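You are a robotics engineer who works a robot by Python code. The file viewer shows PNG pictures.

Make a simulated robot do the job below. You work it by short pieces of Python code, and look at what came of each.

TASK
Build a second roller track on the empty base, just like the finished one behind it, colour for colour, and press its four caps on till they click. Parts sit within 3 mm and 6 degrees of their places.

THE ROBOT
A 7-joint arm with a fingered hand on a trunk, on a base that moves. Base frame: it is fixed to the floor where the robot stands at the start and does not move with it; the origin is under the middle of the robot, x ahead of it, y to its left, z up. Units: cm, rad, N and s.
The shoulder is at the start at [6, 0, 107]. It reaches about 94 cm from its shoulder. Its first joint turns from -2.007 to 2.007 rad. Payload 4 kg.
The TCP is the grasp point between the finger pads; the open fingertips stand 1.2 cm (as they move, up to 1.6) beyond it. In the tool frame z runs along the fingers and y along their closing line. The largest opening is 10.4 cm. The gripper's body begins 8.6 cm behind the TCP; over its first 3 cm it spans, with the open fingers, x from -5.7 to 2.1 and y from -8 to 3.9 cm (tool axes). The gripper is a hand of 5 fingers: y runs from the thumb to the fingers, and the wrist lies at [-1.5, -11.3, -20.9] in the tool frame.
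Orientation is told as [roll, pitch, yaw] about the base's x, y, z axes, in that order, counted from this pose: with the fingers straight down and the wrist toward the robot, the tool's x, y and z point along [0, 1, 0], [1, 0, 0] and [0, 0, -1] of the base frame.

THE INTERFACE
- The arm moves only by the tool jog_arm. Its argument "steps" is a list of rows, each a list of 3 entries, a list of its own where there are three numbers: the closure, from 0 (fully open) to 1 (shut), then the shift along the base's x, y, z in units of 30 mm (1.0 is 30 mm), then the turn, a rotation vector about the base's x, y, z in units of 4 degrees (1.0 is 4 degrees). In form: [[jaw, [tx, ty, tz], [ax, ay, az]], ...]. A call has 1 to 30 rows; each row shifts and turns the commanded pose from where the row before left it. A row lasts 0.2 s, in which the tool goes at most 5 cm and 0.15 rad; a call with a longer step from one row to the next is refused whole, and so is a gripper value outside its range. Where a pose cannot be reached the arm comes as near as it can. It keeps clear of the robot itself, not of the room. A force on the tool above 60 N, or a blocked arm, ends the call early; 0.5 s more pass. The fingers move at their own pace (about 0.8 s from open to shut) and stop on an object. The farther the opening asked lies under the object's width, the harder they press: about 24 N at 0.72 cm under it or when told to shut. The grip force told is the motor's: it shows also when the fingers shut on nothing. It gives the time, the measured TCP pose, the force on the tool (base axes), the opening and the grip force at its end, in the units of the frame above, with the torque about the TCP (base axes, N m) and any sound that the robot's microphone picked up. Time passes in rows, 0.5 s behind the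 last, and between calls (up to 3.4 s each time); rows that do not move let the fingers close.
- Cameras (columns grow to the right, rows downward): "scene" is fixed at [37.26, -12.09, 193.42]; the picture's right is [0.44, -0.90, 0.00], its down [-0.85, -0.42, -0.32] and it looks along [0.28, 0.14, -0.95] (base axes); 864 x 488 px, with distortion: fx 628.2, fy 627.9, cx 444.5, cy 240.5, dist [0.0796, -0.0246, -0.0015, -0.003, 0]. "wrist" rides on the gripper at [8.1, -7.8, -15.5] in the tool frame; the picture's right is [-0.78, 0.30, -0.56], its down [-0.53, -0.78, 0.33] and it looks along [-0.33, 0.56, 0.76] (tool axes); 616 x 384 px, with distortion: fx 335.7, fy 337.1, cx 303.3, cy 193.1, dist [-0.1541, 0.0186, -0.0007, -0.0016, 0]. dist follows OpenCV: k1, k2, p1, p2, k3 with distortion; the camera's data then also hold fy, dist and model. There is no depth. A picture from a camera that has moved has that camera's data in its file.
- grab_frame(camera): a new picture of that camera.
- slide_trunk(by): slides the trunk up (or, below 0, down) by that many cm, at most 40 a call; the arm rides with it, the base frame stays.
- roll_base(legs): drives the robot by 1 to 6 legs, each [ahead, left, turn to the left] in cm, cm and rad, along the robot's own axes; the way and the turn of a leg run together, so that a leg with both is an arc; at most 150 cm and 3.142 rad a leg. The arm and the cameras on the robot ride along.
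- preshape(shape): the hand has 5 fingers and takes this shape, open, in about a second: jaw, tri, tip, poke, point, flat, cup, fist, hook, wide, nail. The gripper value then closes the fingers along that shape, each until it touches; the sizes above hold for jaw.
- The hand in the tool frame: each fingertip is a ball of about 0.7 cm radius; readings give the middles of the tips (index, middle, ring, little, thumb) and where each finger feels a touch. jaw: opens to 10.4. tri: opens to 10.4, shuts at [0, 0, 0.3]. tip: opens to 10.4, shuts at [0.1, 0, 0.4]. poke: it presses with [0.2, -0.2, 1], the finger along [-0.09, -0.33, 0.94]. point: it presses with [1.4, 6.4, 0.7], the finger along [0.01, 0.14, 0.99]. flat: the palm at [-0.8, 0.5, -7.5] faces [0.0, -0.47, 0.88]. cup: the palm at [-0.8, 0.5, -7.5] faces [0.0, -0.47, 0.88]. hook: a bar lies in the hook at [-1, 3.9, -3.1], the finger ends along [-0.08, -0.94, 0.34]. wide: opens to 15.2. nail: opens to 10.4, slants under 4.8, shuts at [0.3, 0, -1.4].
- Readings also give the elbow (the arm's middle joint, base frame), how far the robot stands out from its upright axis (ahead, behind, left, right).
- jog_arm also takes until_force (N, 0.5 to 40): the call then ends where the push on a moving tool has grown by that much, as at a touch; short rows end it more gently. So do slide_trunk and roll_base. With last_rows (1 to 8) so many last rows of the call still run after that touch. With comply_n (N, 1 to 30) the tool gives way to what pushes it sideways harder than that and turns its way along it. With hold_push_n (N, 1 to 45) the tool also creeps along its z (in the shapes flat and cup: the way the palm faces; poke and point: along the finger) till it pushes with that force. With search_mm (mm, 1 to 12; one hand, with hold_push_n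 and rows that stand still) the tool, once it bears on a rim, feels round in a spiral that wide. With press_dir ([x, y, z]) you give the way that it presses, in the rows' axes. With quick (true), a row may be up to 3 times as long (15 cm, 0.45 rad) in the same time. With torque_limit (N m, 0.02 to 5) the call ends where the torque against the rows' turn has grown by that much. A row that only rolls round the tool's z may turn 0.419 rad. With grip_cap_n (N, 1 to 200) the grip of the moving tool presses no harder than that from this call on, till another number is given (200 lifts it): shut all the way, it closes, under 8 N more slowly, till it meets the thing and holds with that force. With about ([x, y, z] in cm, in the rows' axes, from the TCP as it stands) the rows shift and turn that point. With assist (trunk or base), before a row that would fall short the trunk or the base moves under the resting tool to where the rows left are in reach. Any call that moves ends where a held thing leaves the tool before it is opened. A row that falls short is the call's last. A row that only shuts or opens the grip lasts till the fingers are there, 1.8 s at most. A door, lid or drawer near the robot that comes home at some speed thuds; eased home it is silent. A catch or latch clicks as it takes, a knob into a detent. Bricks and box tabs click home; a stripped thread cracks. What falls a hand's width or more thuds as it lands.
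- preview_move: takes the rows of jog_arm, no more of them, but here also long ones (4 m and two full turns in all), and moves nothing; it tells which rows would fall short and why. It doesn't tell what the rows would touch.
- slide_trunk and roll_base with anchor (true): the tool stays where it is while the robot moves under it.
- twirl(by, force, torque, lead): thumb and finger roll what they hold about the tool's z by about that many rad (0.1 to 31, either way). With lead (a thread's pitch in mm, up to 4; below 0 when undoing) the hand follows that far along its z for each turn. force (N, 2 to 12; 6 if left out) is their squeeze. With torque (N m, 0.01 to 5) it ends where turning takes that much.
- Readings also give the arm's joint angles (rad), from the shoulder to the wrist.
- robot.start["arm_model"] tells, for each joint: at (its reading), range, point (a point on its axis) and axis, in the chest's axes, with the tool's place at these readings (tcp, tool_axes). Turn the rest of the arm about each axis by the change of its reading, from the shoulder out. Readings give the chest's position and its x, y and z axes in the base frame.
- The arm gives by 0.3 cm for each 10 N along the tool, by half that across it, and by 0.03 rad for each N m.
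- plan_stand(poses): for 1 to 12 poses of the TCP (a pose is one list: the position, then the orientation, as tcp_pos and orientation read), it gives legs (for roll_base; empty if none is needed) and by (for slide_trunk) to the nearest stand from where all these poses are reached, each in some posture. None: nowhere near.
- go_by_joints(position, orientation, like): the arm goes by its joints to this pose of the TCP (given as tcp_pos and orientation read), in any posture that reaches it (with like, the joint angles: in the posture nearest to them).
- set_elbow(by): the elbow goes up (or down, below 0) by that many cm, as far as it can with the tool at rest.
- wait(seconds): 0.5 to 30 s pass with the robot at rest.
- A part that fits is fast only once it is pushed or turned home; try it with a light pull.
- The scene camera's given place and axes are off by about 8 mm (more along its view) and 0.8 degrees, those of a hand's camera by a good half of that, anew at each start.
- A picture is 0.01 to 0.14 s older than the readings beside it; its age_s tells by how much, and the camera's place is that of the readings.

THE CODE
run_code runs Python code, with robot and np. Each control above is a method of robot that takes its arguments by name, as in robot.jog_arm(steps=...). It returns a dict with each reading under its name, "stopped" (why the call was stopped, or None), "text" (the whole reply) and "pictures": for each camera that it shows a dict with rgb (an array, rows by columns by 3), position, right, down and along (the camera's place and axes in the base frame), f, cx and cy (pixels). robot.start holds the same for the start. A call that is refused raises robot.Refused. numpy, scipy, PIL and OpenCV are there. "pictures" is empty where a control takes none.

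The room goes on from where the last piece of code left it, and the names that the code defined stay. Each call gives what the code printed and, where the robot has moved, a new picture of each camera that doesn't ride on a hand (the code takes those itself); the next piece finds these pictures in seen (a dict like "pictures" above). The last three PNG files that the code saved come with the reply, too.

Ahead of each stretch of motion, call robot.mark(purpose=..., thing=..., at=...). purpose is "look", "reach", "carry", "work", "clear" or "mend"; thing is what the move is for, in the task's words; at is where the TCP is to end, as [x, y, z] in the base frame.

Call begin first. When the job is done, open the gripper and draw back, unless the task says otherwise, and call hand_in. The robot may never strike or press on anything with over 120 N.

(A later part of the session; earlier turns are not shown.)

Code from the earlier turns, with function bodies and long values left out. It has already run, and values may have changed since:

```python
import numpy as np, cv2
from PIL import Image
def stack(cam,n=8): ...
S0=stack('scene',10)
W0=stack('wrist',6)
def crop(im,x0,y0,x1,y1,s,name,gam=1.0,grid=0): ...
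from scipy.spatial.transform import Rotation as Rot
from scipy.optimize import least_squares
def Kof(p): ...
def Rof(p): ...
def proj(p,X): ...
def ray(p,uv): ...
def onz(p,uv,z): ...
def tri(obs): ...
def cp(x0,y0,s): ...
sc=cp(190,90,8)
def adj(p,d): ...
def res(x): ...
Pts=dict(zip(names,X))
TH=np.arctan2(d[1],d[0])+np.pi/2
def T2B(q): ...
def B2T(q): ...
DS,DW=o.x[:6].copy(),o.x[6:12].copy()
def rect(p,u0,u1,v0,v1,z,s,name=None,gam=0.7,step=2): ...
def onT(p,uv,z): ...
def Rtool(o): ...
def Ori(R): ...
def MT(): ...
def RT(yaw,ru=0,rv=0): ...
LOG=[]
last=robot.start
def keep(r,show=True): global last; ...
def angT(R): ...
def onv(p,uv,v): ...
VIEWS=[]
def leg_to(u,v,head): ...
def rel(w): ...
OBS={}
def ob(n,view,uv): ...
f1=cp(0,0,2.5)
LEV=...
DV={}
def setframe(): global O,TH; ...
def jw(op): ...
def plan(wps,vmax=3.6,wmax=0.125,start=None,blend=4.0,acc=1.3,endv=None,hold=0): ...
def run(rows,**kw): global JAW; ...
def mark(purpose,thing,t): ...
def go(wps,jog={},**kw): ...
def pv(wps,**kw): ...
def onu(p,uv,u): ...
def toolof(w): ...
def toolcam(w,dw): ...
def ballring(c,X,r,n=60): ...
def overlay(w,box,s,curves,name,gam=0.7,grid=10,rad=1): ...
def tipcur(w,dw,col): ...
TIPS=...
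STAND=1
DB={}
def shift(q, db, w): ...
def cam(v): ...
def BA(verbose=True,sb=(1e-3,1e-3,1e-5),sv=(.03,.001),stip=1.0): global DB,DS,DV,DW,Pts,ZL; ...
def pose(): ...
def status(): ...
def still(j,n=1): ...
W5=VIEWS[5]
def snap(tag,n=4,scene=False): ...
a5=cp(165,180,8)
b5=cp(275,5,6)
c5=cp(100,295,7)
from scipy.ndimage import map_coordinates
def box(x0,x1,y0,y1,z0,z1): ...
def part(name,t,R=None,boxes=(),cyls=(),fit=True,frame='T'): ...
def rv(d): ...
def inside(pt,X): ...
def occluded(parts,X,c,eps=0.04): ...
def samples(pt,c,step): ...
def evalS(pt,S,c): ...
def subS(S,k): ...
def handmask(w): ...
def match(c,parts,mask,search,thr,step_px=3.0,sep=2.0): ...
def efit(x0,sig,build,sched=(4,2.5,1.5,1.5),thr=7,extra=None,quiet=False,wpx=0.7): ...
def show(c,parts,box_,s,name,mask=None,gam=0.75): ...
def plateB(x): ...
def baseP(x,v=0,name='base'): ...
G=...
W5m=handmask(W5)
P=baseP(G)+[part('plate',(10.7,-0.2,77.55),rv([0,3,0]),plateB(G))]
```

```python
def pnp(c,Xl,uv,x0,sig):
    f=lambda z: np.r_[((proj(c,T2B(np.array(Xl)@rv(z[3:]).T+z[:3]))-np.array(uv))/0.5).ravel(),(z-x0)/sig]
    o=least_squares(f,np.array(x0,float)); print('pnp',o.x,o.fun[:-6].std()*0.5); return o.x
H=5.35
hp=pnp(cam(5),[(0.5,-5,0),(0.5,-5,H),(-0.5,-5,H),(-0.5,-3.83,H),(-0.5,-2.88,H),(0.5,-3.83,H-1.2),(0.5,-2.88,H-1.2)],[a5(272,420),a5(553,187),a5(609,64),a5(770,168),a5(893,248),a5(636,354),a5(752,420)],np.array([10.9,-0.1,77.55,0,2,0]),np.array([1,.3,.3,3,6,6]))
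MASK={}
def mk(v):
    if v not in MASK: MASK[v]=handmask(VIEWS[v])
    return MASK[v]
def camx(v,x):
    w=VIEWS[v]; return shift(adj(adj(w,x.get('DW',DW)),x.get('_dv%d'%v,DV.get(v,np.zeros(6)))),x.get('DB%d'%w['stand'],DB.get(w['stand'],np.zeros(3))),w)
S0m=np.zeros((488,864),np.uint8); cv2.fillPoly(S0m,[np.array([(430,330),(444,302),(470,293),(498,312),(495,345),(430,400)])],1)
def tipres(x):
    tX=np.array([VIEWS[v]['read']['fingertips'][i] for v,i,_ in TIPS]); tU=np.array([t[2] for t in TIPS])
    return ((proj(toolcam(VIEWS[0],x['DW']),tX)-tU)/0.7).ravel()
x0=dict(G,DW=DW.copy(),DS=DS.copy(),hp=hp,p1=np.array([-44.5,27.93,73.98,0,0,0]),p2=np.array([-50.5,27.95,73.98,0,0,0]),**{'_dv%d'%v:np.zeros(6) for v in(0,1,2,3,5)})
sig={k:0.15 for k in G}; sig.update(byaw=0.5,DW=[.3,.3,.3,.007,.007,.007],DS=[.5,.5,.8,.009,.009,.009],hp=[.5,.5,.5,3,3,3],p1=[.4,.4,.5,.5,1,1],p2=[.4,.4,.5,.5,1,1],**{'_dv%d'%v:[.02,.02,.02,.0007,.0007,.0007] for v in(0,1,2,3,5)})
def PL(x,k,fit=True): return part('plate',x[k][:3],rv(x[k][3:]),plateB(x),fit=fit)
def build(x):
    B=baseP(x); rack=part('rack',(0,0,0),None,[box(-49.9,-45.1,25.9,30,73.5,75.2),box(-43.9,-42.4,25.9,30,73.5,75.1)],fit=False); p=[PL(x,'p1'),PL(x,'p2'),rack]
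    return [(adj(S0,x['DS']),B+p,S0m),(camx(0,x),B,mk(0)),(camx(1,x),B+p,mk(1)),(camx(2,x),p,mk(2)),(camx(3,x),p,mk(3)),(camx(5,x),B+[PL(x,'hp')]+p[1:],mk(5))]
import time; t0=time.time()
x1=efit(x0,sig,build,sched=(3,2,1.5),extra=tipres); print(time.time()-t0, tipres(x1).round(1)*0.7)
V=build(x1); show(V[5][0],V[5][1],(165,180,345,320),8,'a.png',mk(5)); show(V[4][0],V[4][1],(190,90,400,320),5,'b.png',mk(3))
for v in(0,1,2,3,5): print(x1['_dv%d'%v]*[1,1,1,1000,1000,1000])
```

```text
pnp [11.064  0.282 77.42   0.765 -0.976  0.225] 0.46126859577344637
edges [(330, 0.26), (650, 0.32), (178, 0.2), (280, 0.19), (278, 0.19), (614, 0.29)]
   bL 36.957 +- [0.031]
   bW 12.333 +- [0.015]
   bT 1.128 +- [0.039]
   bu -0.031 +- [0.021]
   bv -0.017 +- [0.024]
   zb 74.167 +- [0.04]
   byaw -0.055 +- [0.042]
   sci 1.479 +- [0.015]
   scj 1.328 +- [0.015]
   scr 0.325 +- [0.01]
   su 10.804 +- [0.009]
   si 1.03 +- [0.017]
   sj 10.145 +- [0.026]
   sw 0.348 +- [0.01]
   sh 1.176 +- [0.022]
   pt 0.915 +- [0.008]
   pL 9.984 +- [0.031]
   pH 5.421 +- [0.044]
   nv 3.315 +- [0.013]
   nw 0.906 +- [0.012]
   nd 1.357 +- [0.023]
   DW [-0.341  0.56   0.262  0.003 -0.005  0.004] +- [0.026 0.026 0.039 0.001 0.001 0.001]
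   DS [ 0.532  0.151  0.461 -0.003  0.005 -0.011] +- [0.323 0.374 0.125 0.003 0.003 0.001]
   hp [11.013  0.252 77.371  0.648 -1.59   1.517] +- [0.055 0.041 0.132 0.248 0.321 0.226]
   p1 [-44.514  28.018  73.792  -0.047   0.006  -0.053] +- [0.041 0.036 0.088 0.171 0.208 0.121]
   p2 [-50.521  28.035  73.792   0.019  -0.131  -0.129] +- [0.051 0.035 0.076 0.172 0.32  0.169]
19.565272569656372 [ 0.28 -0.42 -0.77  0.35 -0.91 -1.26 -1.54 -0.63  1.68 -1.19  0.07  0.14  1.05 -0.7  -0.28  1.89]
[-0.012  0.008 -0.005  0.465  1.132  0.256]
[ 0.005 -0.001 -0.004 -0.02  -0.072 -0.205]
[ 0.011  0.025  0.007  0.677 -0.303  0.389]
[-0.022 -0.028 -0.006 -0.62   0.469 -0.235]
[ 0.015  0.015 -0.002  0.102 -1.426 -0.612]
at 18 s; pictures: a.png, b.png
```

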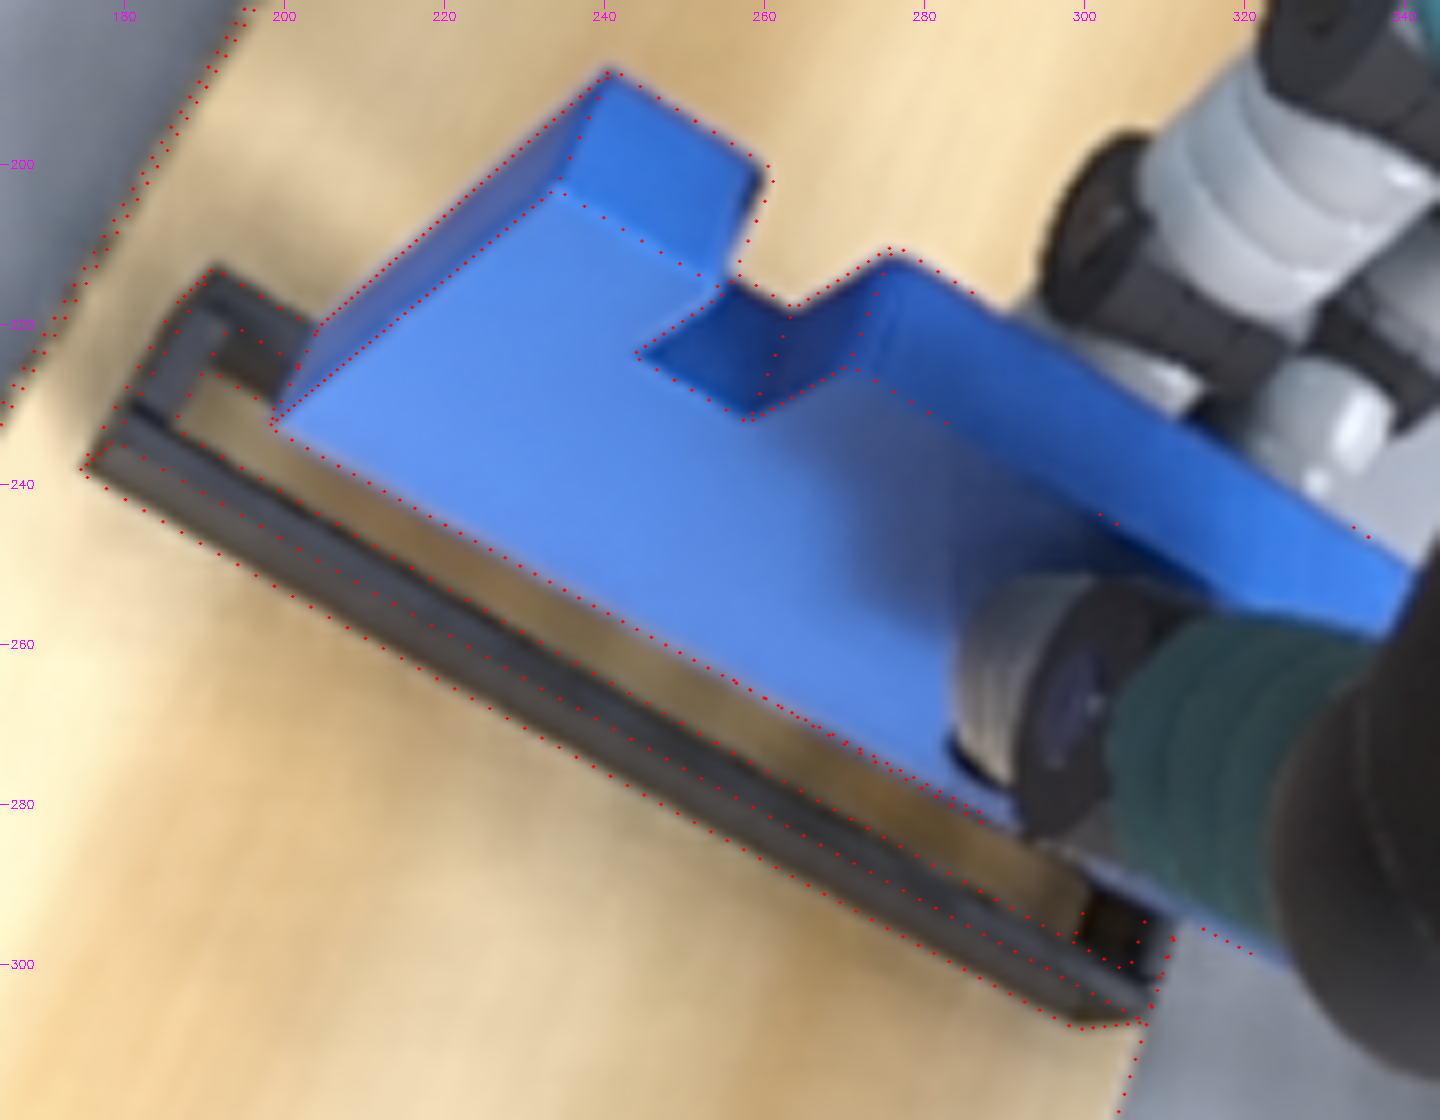

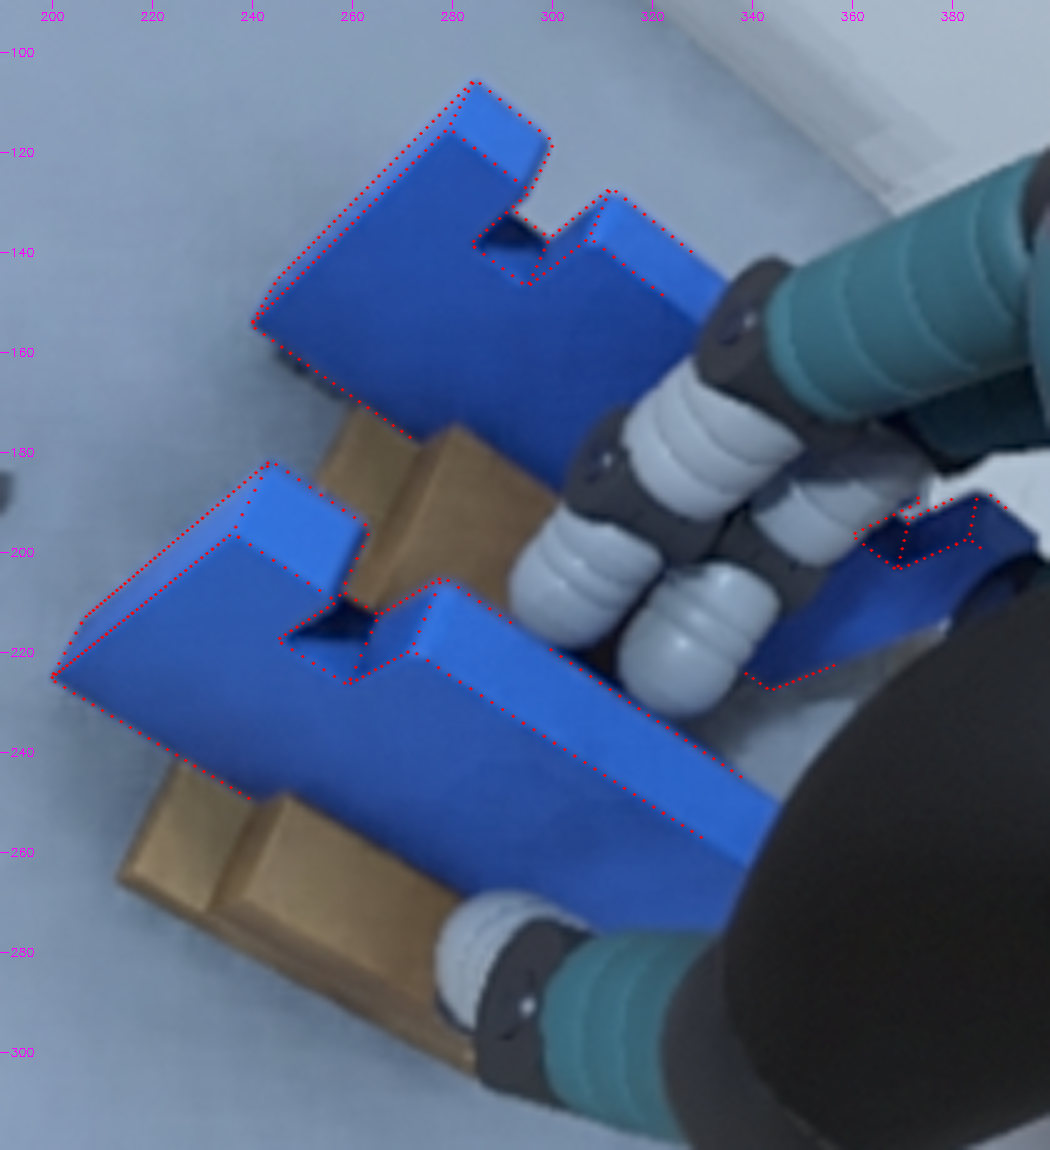

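```python
for k in G: G[k]=x1[k]
DW=x1['DW']; DS=x1['DS']
for v in(0,1,2,3,5): DV[v]=x1['_dv%d'%v]
# re-centre the table frame on the base
O=T2B([G['bu'],G['bv'],0]); oldTH=TH; TH=TH+np.radians(G['byaw'])
def reframe(p,du=G['bu'],dv=G['bv'],dy=G['byaw']):
    p=np.array(p,float); p[:3]=rv([0,0,-dy])@(p[:3]-[du,dv,0]); p[5]-=dy; return p
hp=reframe(x1['hp']); P2=reframe(x1['p2']); G.update(bu=0.,bv=0.,byaw=0.)
def toolT(v):
    p,R=toolof(VIEWS[v]); return B2T(p),MT()@R
def touchpts(v):
    p,R=toolT(v); return [p+R@np.array(t) for t in VIEWS[v]['read'].get('touch',[]) if t is not None]
def armmask(v,margin=0):
    # the hand and arm as the scene camera sees them
    w=VIEWS[v]; p,R=toolof(w); c=cam('S'); m=np.zeros((488,864),np.uint8); rd=w['read']
    def seg(a,b,r):
        for t in np.linspace(0,1,12):
            X=a+(b-a)*t; uv=proj(c,X)[0]; d=(X-c['position'])@c['along']
            if d>5: cv2.circle(m,(int(uv[0]),int(uv[1])),int(round((r+margin)*c['f']/d)),1,-1)
    T=lambda q:p+R@np.array(q,float); wr=T([-1.5,-11.3,-20.9]); el=np.array(rd['elbow']); sh=np.array(rd['chest position'])+5.9*np.array(rd['chest axes'][0])
    seg(sh,el,7.5); seg(el,wr,5.8); seg(wr,T([-1.6,-3,-11]),4.4); seg(T([0.8,0.5,-9.5]),T([-4.2,0.5,-9.5]),2.6); seg(T([8.1,-7.8,-15.5]),T([0,-9,-18]),2.3)
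    for i,t in enumerate(rd['fingertips']):
        t=np.array(t)
        if i<4: k=np.array([t[0],max(t[1]+2.0,3.2),-4.2]); seg(T(t),T(k),0.95); seg(T(k),T([t[0],1.5,-9]),1.1)
        else: k=t+[0,-1.6,-1.8]; seg(T(t),T(k),1.0); seg(T(k),T([0,-5,-10]),1.7)
    return m
def scn(v): return adj(VIEWS[v]['scene'],DS)
def fitheld(v,mkpart,p0,sig=[.4,.4,.4,3,3,3],others=lambda x:baseP(G),axis=None,scene=True,sched=(3,2,1.5),thr=7,dvs=1.0,ext=None):
    x0={'hp':np.array(p0,float),'_dv%d'%v:np.zeros(6)}; sg={'hp':sig,'_dv%d'%v:np.array([.03,.03,.03,.001,.001,.001])*dvs}
    am=armmask(v) if scene else None
    def build(x):
        P=others(x)+[mkpart(x['hp'])]; V=[(camx(v,x),P,mk(v))]
        if scene: V.append((scn(v),P,am,0.8))
        return V
    def extra(x):
        r=[0.]
        tp=touchpts(v)
        if axis is not None and len(tp)>=2:
            q=(np.array(tp)-x['hp'][:3])@rv(x['hp'][3:]); r.append((q[:-1,axis].mean()+q[-1,axis])/2/0.06)
        if ext: r+=list(ext(x))
        return np.array(r)
    x=efit(x0,sg,build,sched=sched,extra=extra,thr=thr); DV[v]=x['_dv%d'%v]; print('  dv',DV[v]*[1,1,1,1000,1000,1000],'touch',extra(x)[1:]*0.06)
    return x['hp'],build(x)
def goal(v,hp,want):
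    p,R=toolT(v); dR=rv(want[3:])@rv(hp[3:]).T
    return np.array(want[:3])+dR@(p-hp[:3]),MT().T@dR@R
def follow(v0,hp,v1):
    p0,R0_=toolT(v0); p1,R1=toolT(v1); dR=R1@R0_.T
    return np.r_[p1+dR@(hp[:3]-p0),np.degrees(Rot.from_matrix(dR@rv(hp[3:])).as_rotvec())]
plate=lambda p:part('plate',p[:3],rv(p[3:]),plateB(G))
hp,V=fitheld(5,plate,hp,axis=0)
overlay(V[1][0],(440,220,620,340),7,[(match(V[1][0],V[1][1],V[1][2],1.5,7,2)[1],(255,0,0))],'a.png')
t,R=goal(5,hp,np.array([G['su'],0,G['zb']+G['sh']+0.35,0,0,0])); print(t,angT(R))
```

```text
edges [(615, 0.28), (147, 0.25)]
   hp [11.072  0.275 77.444  0.788 -1.402  1.485] +- [0.022 0.017 0.055 0.207 0.177 0.21 ]
  dv [ 0.012  0.024 -0.003 -0.198 -1.57  -0.652] touch [0.06]
[10.533 -0.112 80.049] [88.933 -0.763  1.187]
at 18 s; pictures: a.png
```

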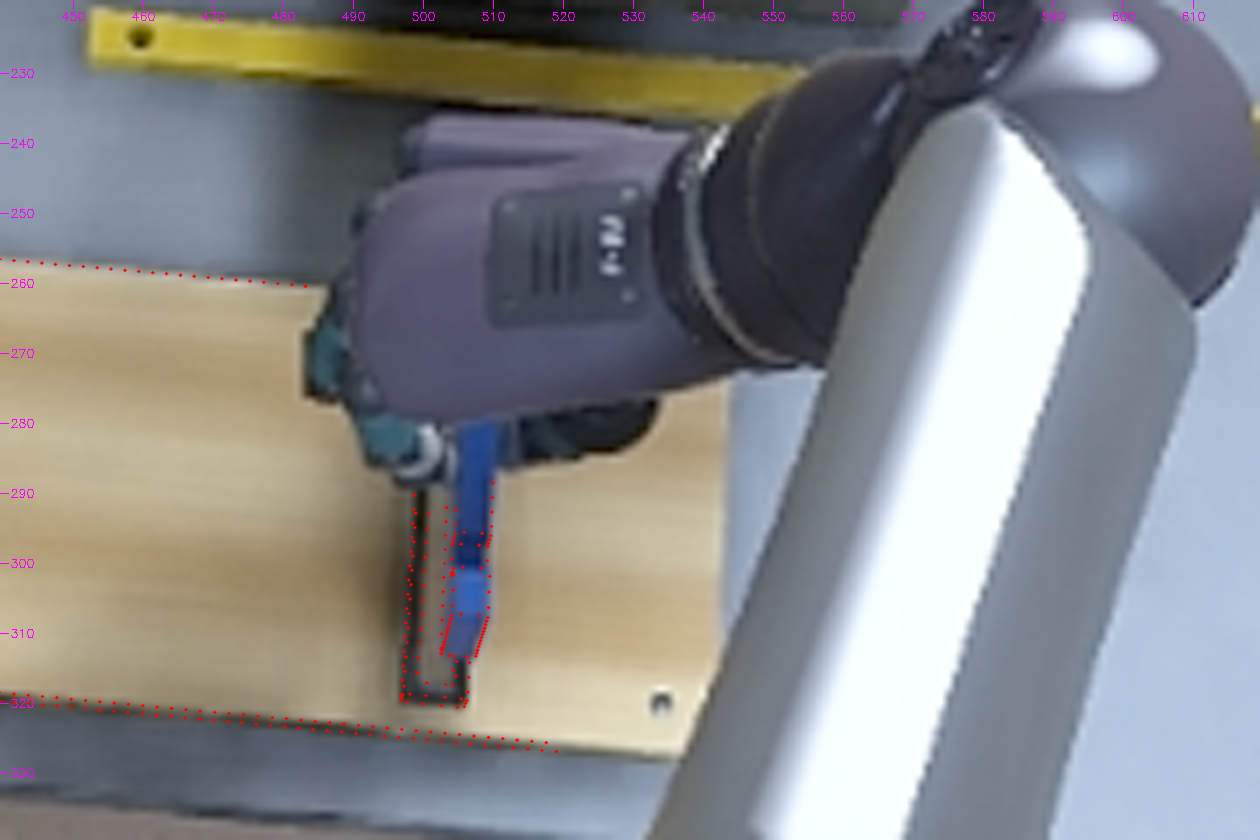

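```python
r=go([(t,R,None)],vmax=1.0,acc=0.6)
w=snap('p1rim',4,True); v=len(VIEWS)-1
hp,V=fitheld(v,plate,follow(5,hp,v),axis=0); show(V[0][0],V[0][1],(165,170,345,310),8,'a.png',mk(v))
```

```text
t 19.8 T [10.54 -0.19 80.21] ang [89.   -0.83  1.38] F [-0.1  0.4  0.1] Tq [ 0.01 -0.    0.  ] open 0.2 grip 15.9 stop None {'touch': [[0.83, 0.07, 0.4], [-0.9, 0.17, 0.45], None, None, [-0.01, -0.81, 0.28]]}
view 6
edges [(540, 0.28), (140, 0.29)]
   hp [10.822 -0.023 75.799 -0.164  0.308  0.333] +- [0.024 0.018 0.057 0.22  0.172 0.201]
  dv [ 0.022  0.061  0.128  2.362 -0.556  0.726] touch [0.028]
at 20 s; pictures: scene, a.png
```

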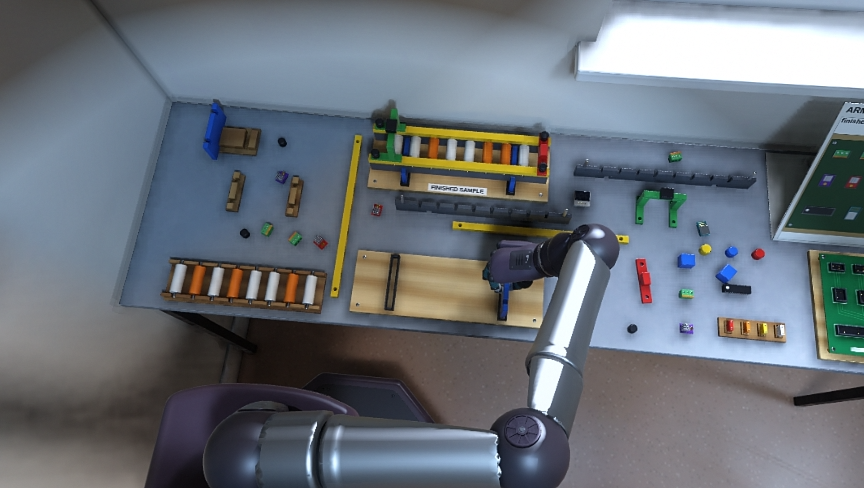

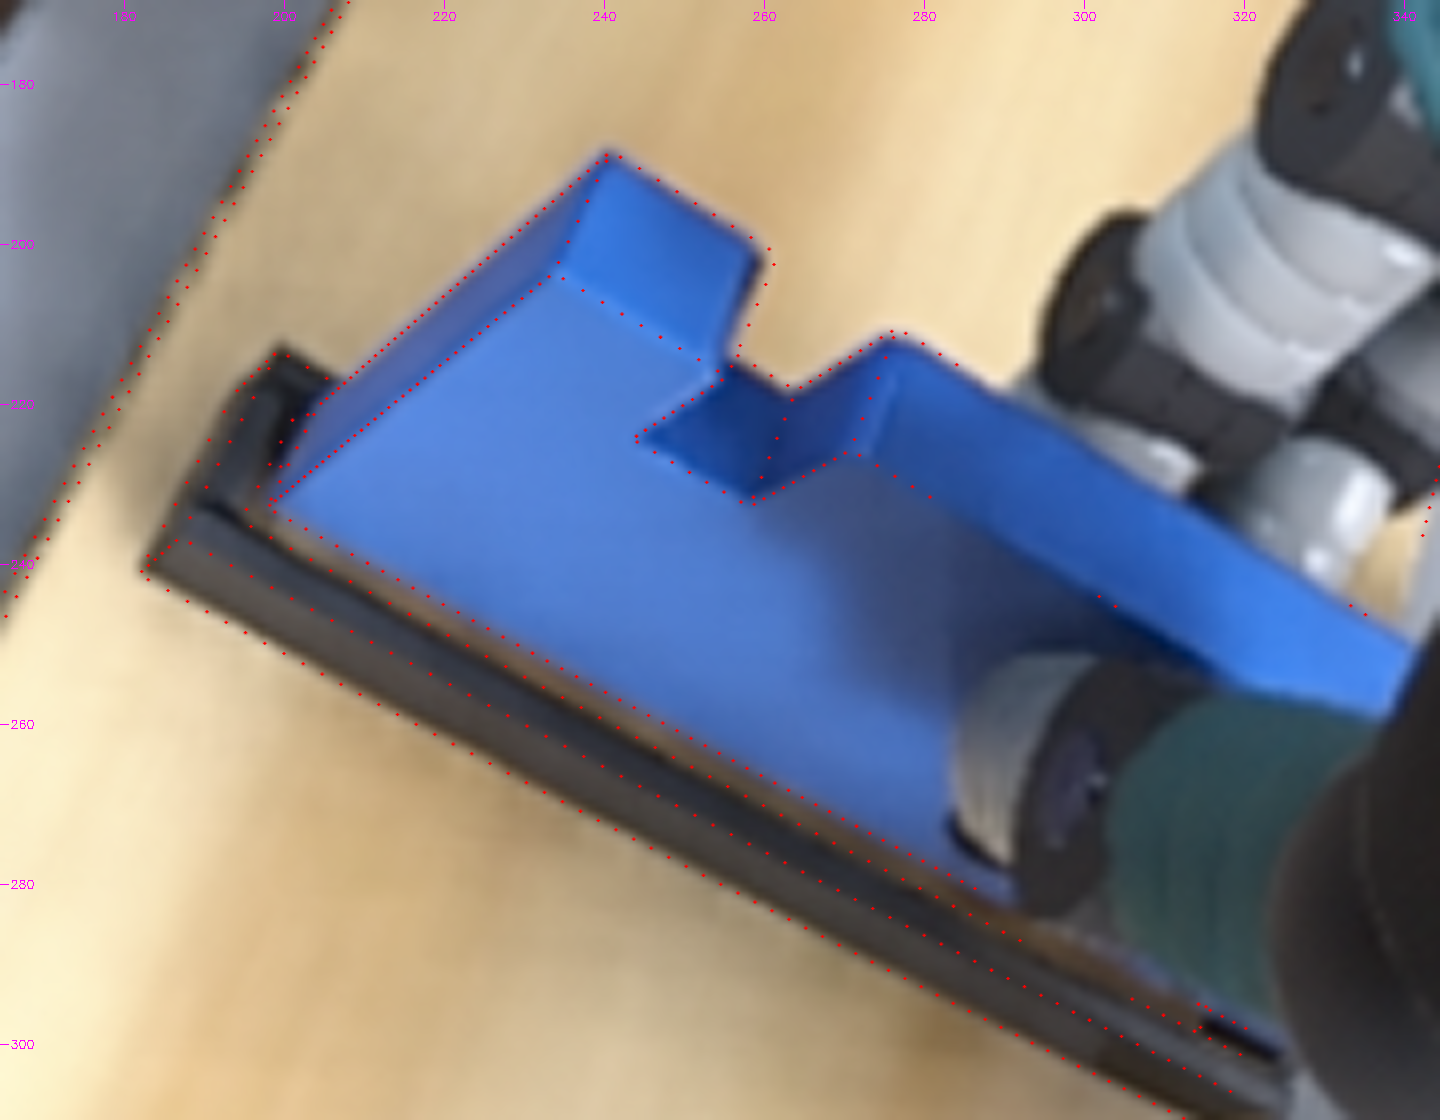

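```python
def toolc(c):
    t=toolcam(c,DW); R=Rof(c).T@Rof(t); return c['position']-R@t['position'],R
def toolT(v,x={}):
    p,R=toolc(camx(v,x)); return B2T(p),MT()@R
def startof(v): return toolc(camx(v,{}))
def touchpts(v,x={}):
    p,R=toolT(v,x); return [p+R@np.array(t) for t in VIEWS[v]['read'].get('touch',[]) if t is not None]
def fitheld(v,mkpart,p0,sig=[.4,.4,.4,3,3,3],others=lambda x:baseP(G),axis=None,scene=True,sched=(3,2,1.5),thr=7,dvs=1.0,ext=None):
    x0={'hp':np.array(p0,float),'_dv%d'%v:np.zeros(6)}; sg={'hp':sig,'_dv%d'%v:np.array([.07,.07,.07,.002,.002,.002])*dvs}
    am=armmask(v) if scene else None
    def build(x):
        h=mkpart(x['hp']); P=others(x)+(h if isinstance(h,list) else [h]); V=[(camx(v,x),P,mk(v))]
        if scene: V.append((scn(v),P,am,0.8))
        return V
    def extra(x):
        r=[0.]
        tp=touchpts(v,x)
        if axis is not None and len(tp)>=2:
            q=(np.array(tp)-x['hp'][:3])@rv(x['hp'][3:]); r.append((q[:-1,axis].mean()+q[-1,axis])/2/0.06)
        if ext: r+=list(ext(x))
        return np.array(r)
    x=efit(x0,sg,build,sched=sched,extra=extra,thr=thr); DV[v]=x['_dv%d'%v]; print('  dv',DV[v]*[1,1,1,1000,1000,1000],'touch',extra(x)[1:]*0.06,'tool',toolT(v)[0])
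    return x['hp'],build(x)
def sound(r): 
    return [l for l in r['text'].split('\n') if any(s in l.lower() for s in('sound','click','thud','heard','stopp','micro'))]
def insert(v,hp,want,dz,f=5,vmax=0.35,pre=0.25,**jog):
    # small sideways correction in the first part of the way, then straight down
    w1=np.array(want,float); w1[2]=hp[2]-pre; t1,R=goal(v,hp,w1); w2=np.array(want,float); w2[2]-=dz; t2,_=goal(v,hp,w2)
    rows=plan([(t1,R,None,0.1),(t2,R,None)],start=startof(v),vmax=vmax,wmax=0.02,acc=0.3)
    r=run(rows,until_force=f,**jog); print(sound(r)); return r
r=insert(v,hp,[G['su'],0,G['zb'],0,0,0],0.3)
w=snap('p1in',4,True); v1=len(VIEWS)-1
hp1,V=fitheld(v1,plate,follow(v,hp,v1),axis=0); show(V[0][0],V[0][1],(165,170,345,310),8,'a.png',mk(v1))
```

```text
t 21.2 T [10.52 -0.1  79.76] ang [88.68 -0.69  1.22] F [0.2 0.5 0.7] Tq [ 0.03 -0.02  0.01] open 0.26 grip 15.5 stop stopped in row 4: the force on the tool changed by as much as was asked; the commanded pose now lies on the row's line, as far along as the tool got {'touch': [[0.91, 0.04, 0.38], [-0.86, 0.15, 0.43], None, None, [0.0, -0.75, 0.36]]}
["stopped in row 4: the force on the tool changed by as much as was asked; the commanded pose now lies on the row's line, as far along as the tool got"]
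view 7
edges [(487, 0.22), (147, 0.3)]
   hp [10.83  -0.054 75.388 -0.503 -0.126  4.476] +- [0.024 0.02  0.057 0.237 0.178 0.239]
  dv [ 0.001  0.019  0.039  0.709 -0.483  0.907] touch [0.017] tool [10.522 -0.056 79.725]
at 21 s; pictures: scene, a.png
```

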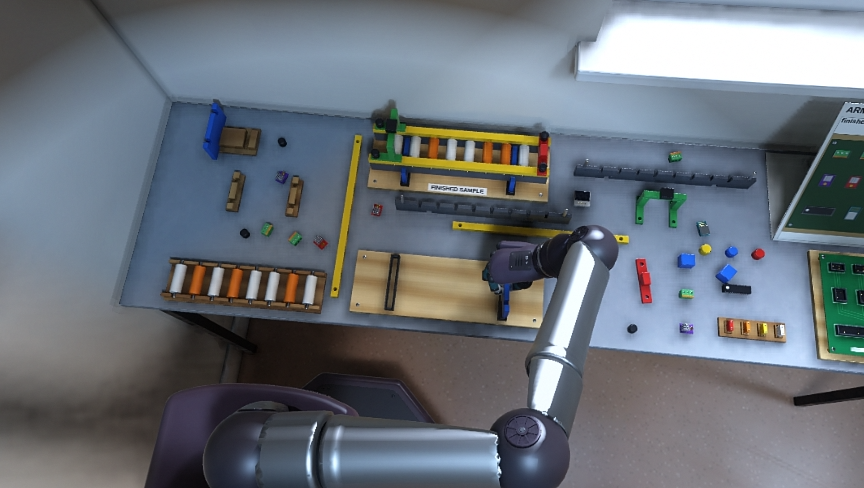

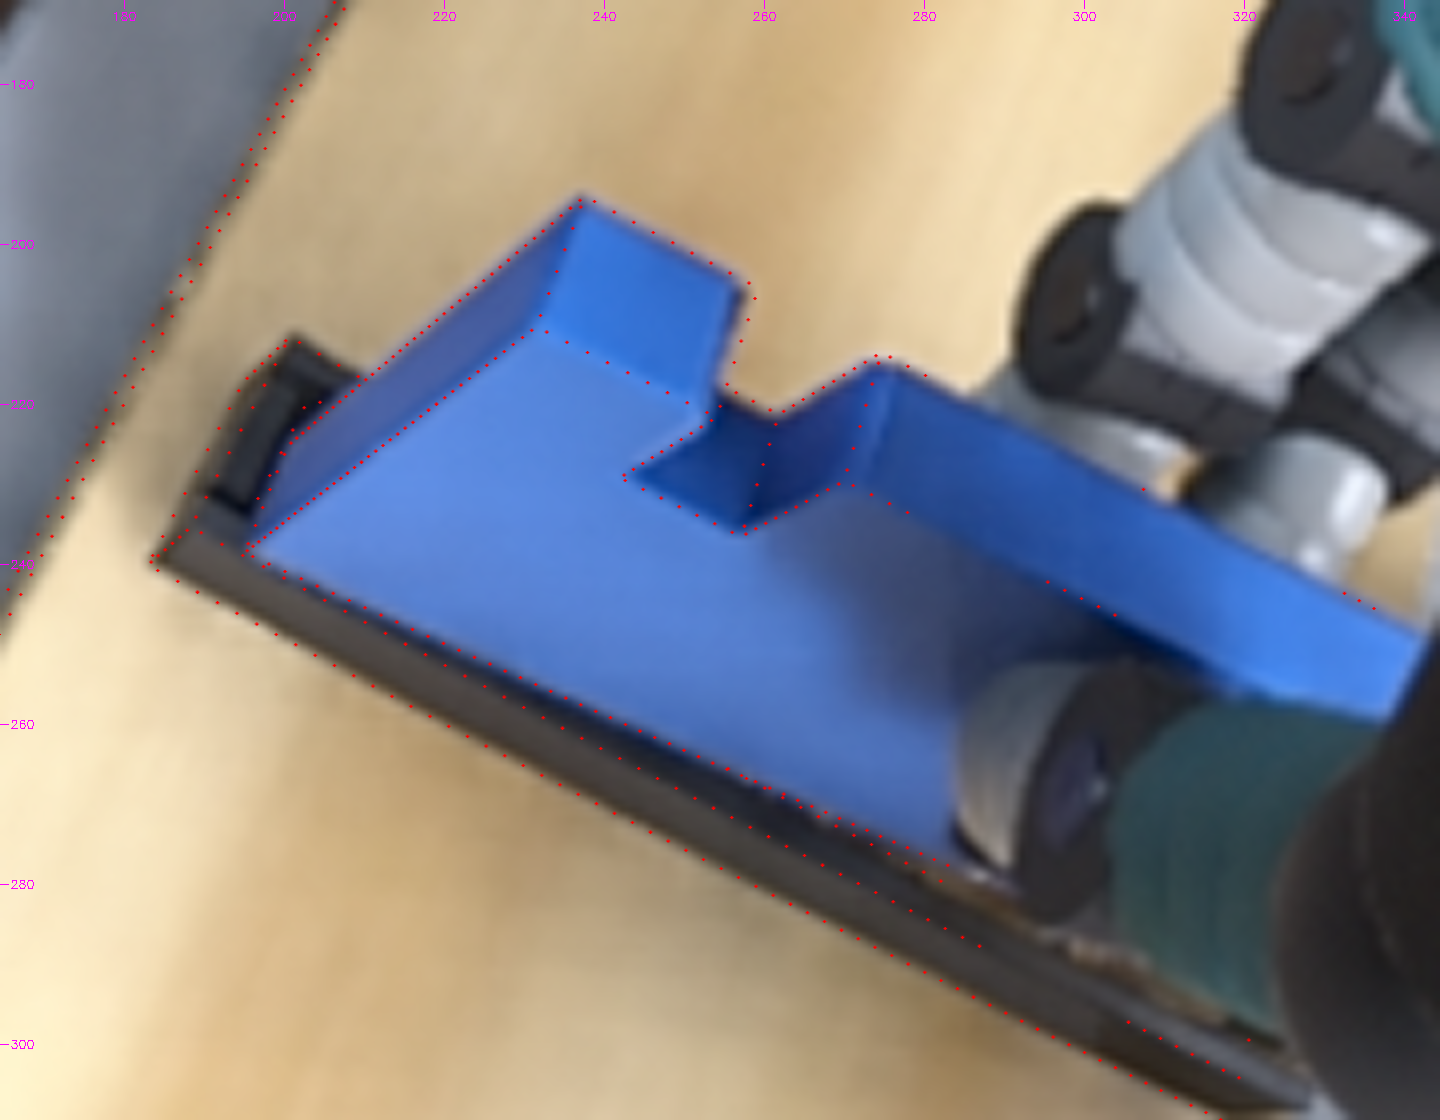

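```python
for l in LOG[-5:]: print(l['clock'],l['opening'],l['finger_force'],np.array(l['fingertips'])[[0,1,4]].tolist(),l.get('touch'))
for vv in (4,5,6,7):
    print(vv,toolT(vv)[0])
ims=[crop(VIEWS[k],220,160,380,300,4,None,0.8) for k in(4,5,6,7)]
Image.fromarray(np.vstack([np.hstack(ims[:2]),np.hstack(ims[2:])])).save('a.png')
L=[robot.grab_frame(camera='wrist')['pictures']['wrist'] for i in range(3)]
print([l['position'] for l in L],[l['age_s'] for l in L])
```

```text
10.8 3.1 0.0 [[0.81, 2.24, 0.45], [-0.88, 2.23, 0.35], [-0.02, -2.26, 0.33]] None
12.4 0.32 15.7 [[1.02, 0.53, 0.56], [-0.82, 0.56, 0.28], [0.08, -1.32, 0.3]] [[0.91, 0.06, 0.49], [-0.92, 0.13, 0.33], None, None, [0.08, -0.73, 0.2]]
18.4 0.21 15.7 [[0.75, 0.6, 0.45], [-0.94, 0.61, 0.46], [0.04, -1.19, 0.21]] [[0.76, 0.13, 0.43], [-0.86, 0.12, 0.43], None, None, [0.0, -0.8, 0.26]]
19.8 0.2 15.9 [[0.83, 0.51, 0.31], [-0.94, 0.61, 0.46], [0.04, -1.19, 0.21]] [[0.83, 0.07, 0.4], [-0.9, 0.17, 0.45], None, None, [-0.01, -0.81, 0.28]]
21.2 0.26 15.5 [[0.98, 0.51, 0.41], [-0.87, 0.63, 0.37], [0.03, -1.32, 0.35]] [[0.91, 0.04, 0.38], [-0.86, 0.15, 0.43], None, None, [0.0, -0.75, 0.36]]
4 [-44.548  28.029  78.215]
5 [10.704  0.135 81.809]
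6 [10.539 -0.068 80.101]
7 [10.522 -0.056 79.725]
[array([ 63.2 , -19.32,  95.19]), array([ 63.2 , -19.32,  95.19]), array([ 63.2 , -19.32,  95.19])] [0.029, 0.029, 0.029]
at 21 s; pictures: a.png
```

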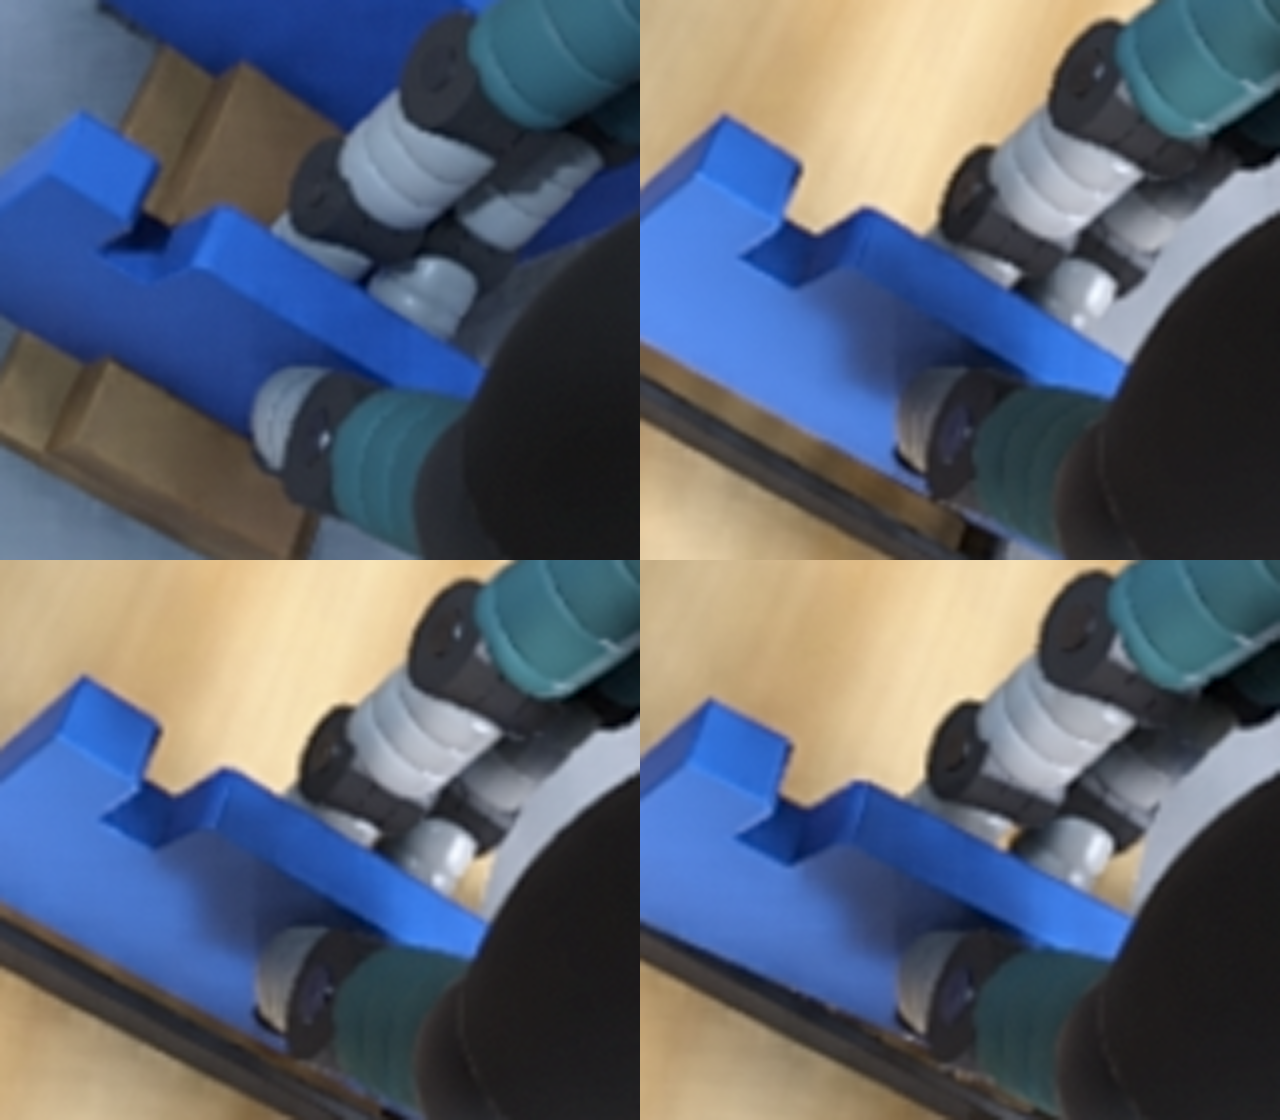

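```python
mark('mend','blue plate',(10.52,-0.06,79.95))
r=run([[1.0,[0,0,0.25/3],[0,0,0]]]); print(r['fingertips'])
w=snap('p1up',4,True); v2=len(VIEWS)-1
hp2,V=fitheld(v2,plate,follow(v1,hp1,v2),axis=0,sched=(6,4,2,1.5)); show(V[0][0],V[0][1],(165,170,345,310),8,'a.png',mk(v2))
```

```text
t 21.9 T [10.5  -0.17 79.8 ] ang [88.63 -0.71  1.19] F [0.7 0.4 0.4] Tq [ 0.01  0.01 -0.01] open 0.23 grip 15.8 stop None {'touch': [[1.04, -0.03, 0.39], [-0.87, 0.14, 0.38], None, None, [0.06, -0.86, 0.31]]}
[[0.98, 0.51, 0.41], [-0.87, 0.63, 0.37], [-2.48, -0.36, -6.5], [-3.69, -0.63, -7.06], [0.03, -1.32, 0.35]]
view 8
edges [(521, 0.24), (150, 0.28)]
   hp [10.824 -0.177 75.608 -2.403 -0.153  4.261] +- [0.022 0.019 0.054 0.222 0.173 0.202]
  dv [ 0.148  0.039 -0.04  -0.079 -1.497  1.448] touch [0.078] tool [10.5   -0.027 79.918]
at 22 s; pictures: scene, a.png
```

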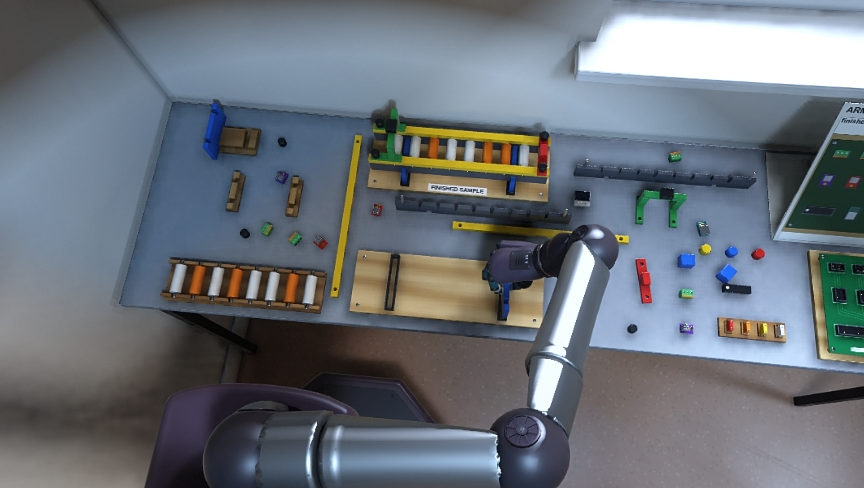

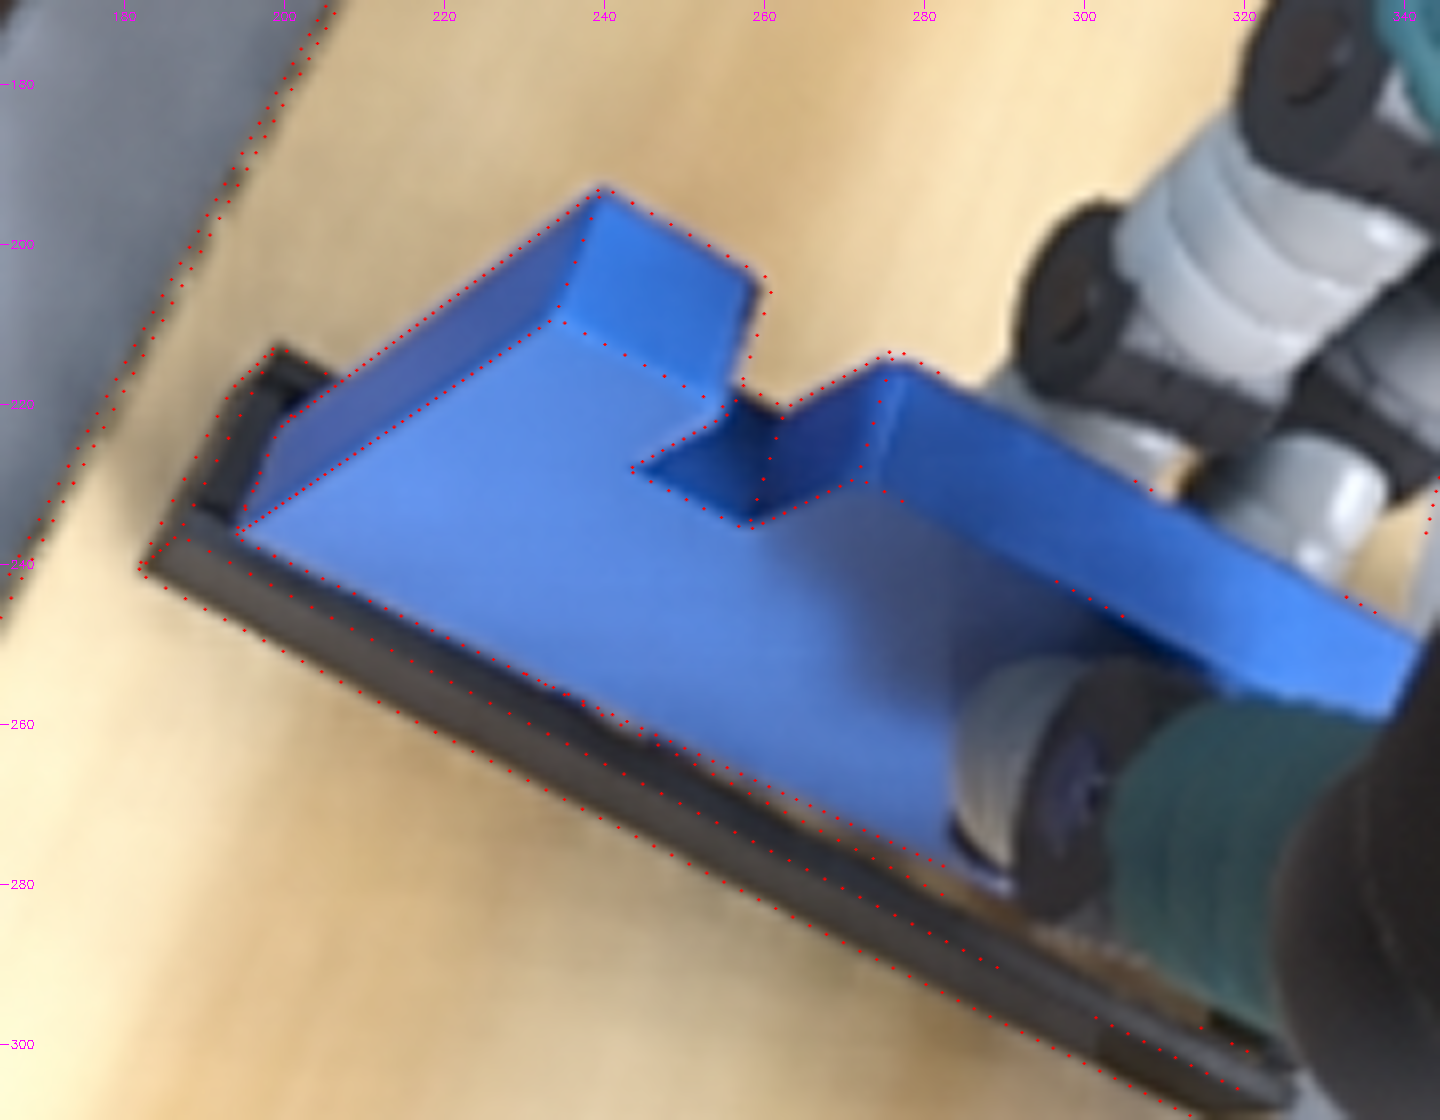

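```python
def align(v,hp,want,**kw):
    t,R=goal(v,hp,np.array(want,float)); k=dict(vmax=1.0,acc=0.6,wmax=0.05); k.update(kw)
    return run(plan([(t,R,None)],start=startof(v),**k))
def look(tag,mkpart,v0,hp0,box_=(165,170,345,310),s=8,**kw):
    snap(tag,4,True); v=len(VIEWS)-1
    hp,V=fitheld(v,mkpart,follow(v0,hp0,v),**kw); show(V[0][0],V[0][1],box_,s,'a.png',mk(v)); globals()['VV']=V
    return v,hp
mark('mend','blue plate',(10.52,-0.06,79.95))
r=align(v2,hp2,[G['su'],0,75.62,0,0,0]); print(r['fingertips'])
v3,hp3=look('p1re',plate,v2,hp2,axis=0,sched=(6,4,2,1.5))
```

```text
t 23.4 T [10.52 -0.   79.9 ] ang [84.3   1.94  1.27] F [ 0.9 -0.2 -0.5] Tq [ 0.03  0.01 -0.01] open 0.17 grip 15.9 stop None {'touch': [[1.05, 0.03, 0.39], [-0.78, 0.21, 0.43], None, None, [0.1, -0.72, 0.31]]}
[[0.98, 0.51, 0.41], [-0.87, 0.63, 0.37], [-2.48, -0.36, -6.5], [-3.69, -0.63, -7.06], [0.0, -1.16, 0.3]]
view 9
edges [(672, 0.3), (132, 0.3)]
   hp [10.773 -0.004 75.611  0.643 -0.389 -1.804] +- [0.027 0.02  0.069 0.244 0.183 0.216]
  dv [-0.001 -0.088 -0.034  0.898 -0.858  0.486] touch [0.018] tool [10.481 -0.04  79.955]
at 23 s; pictures: scene, a.png
```

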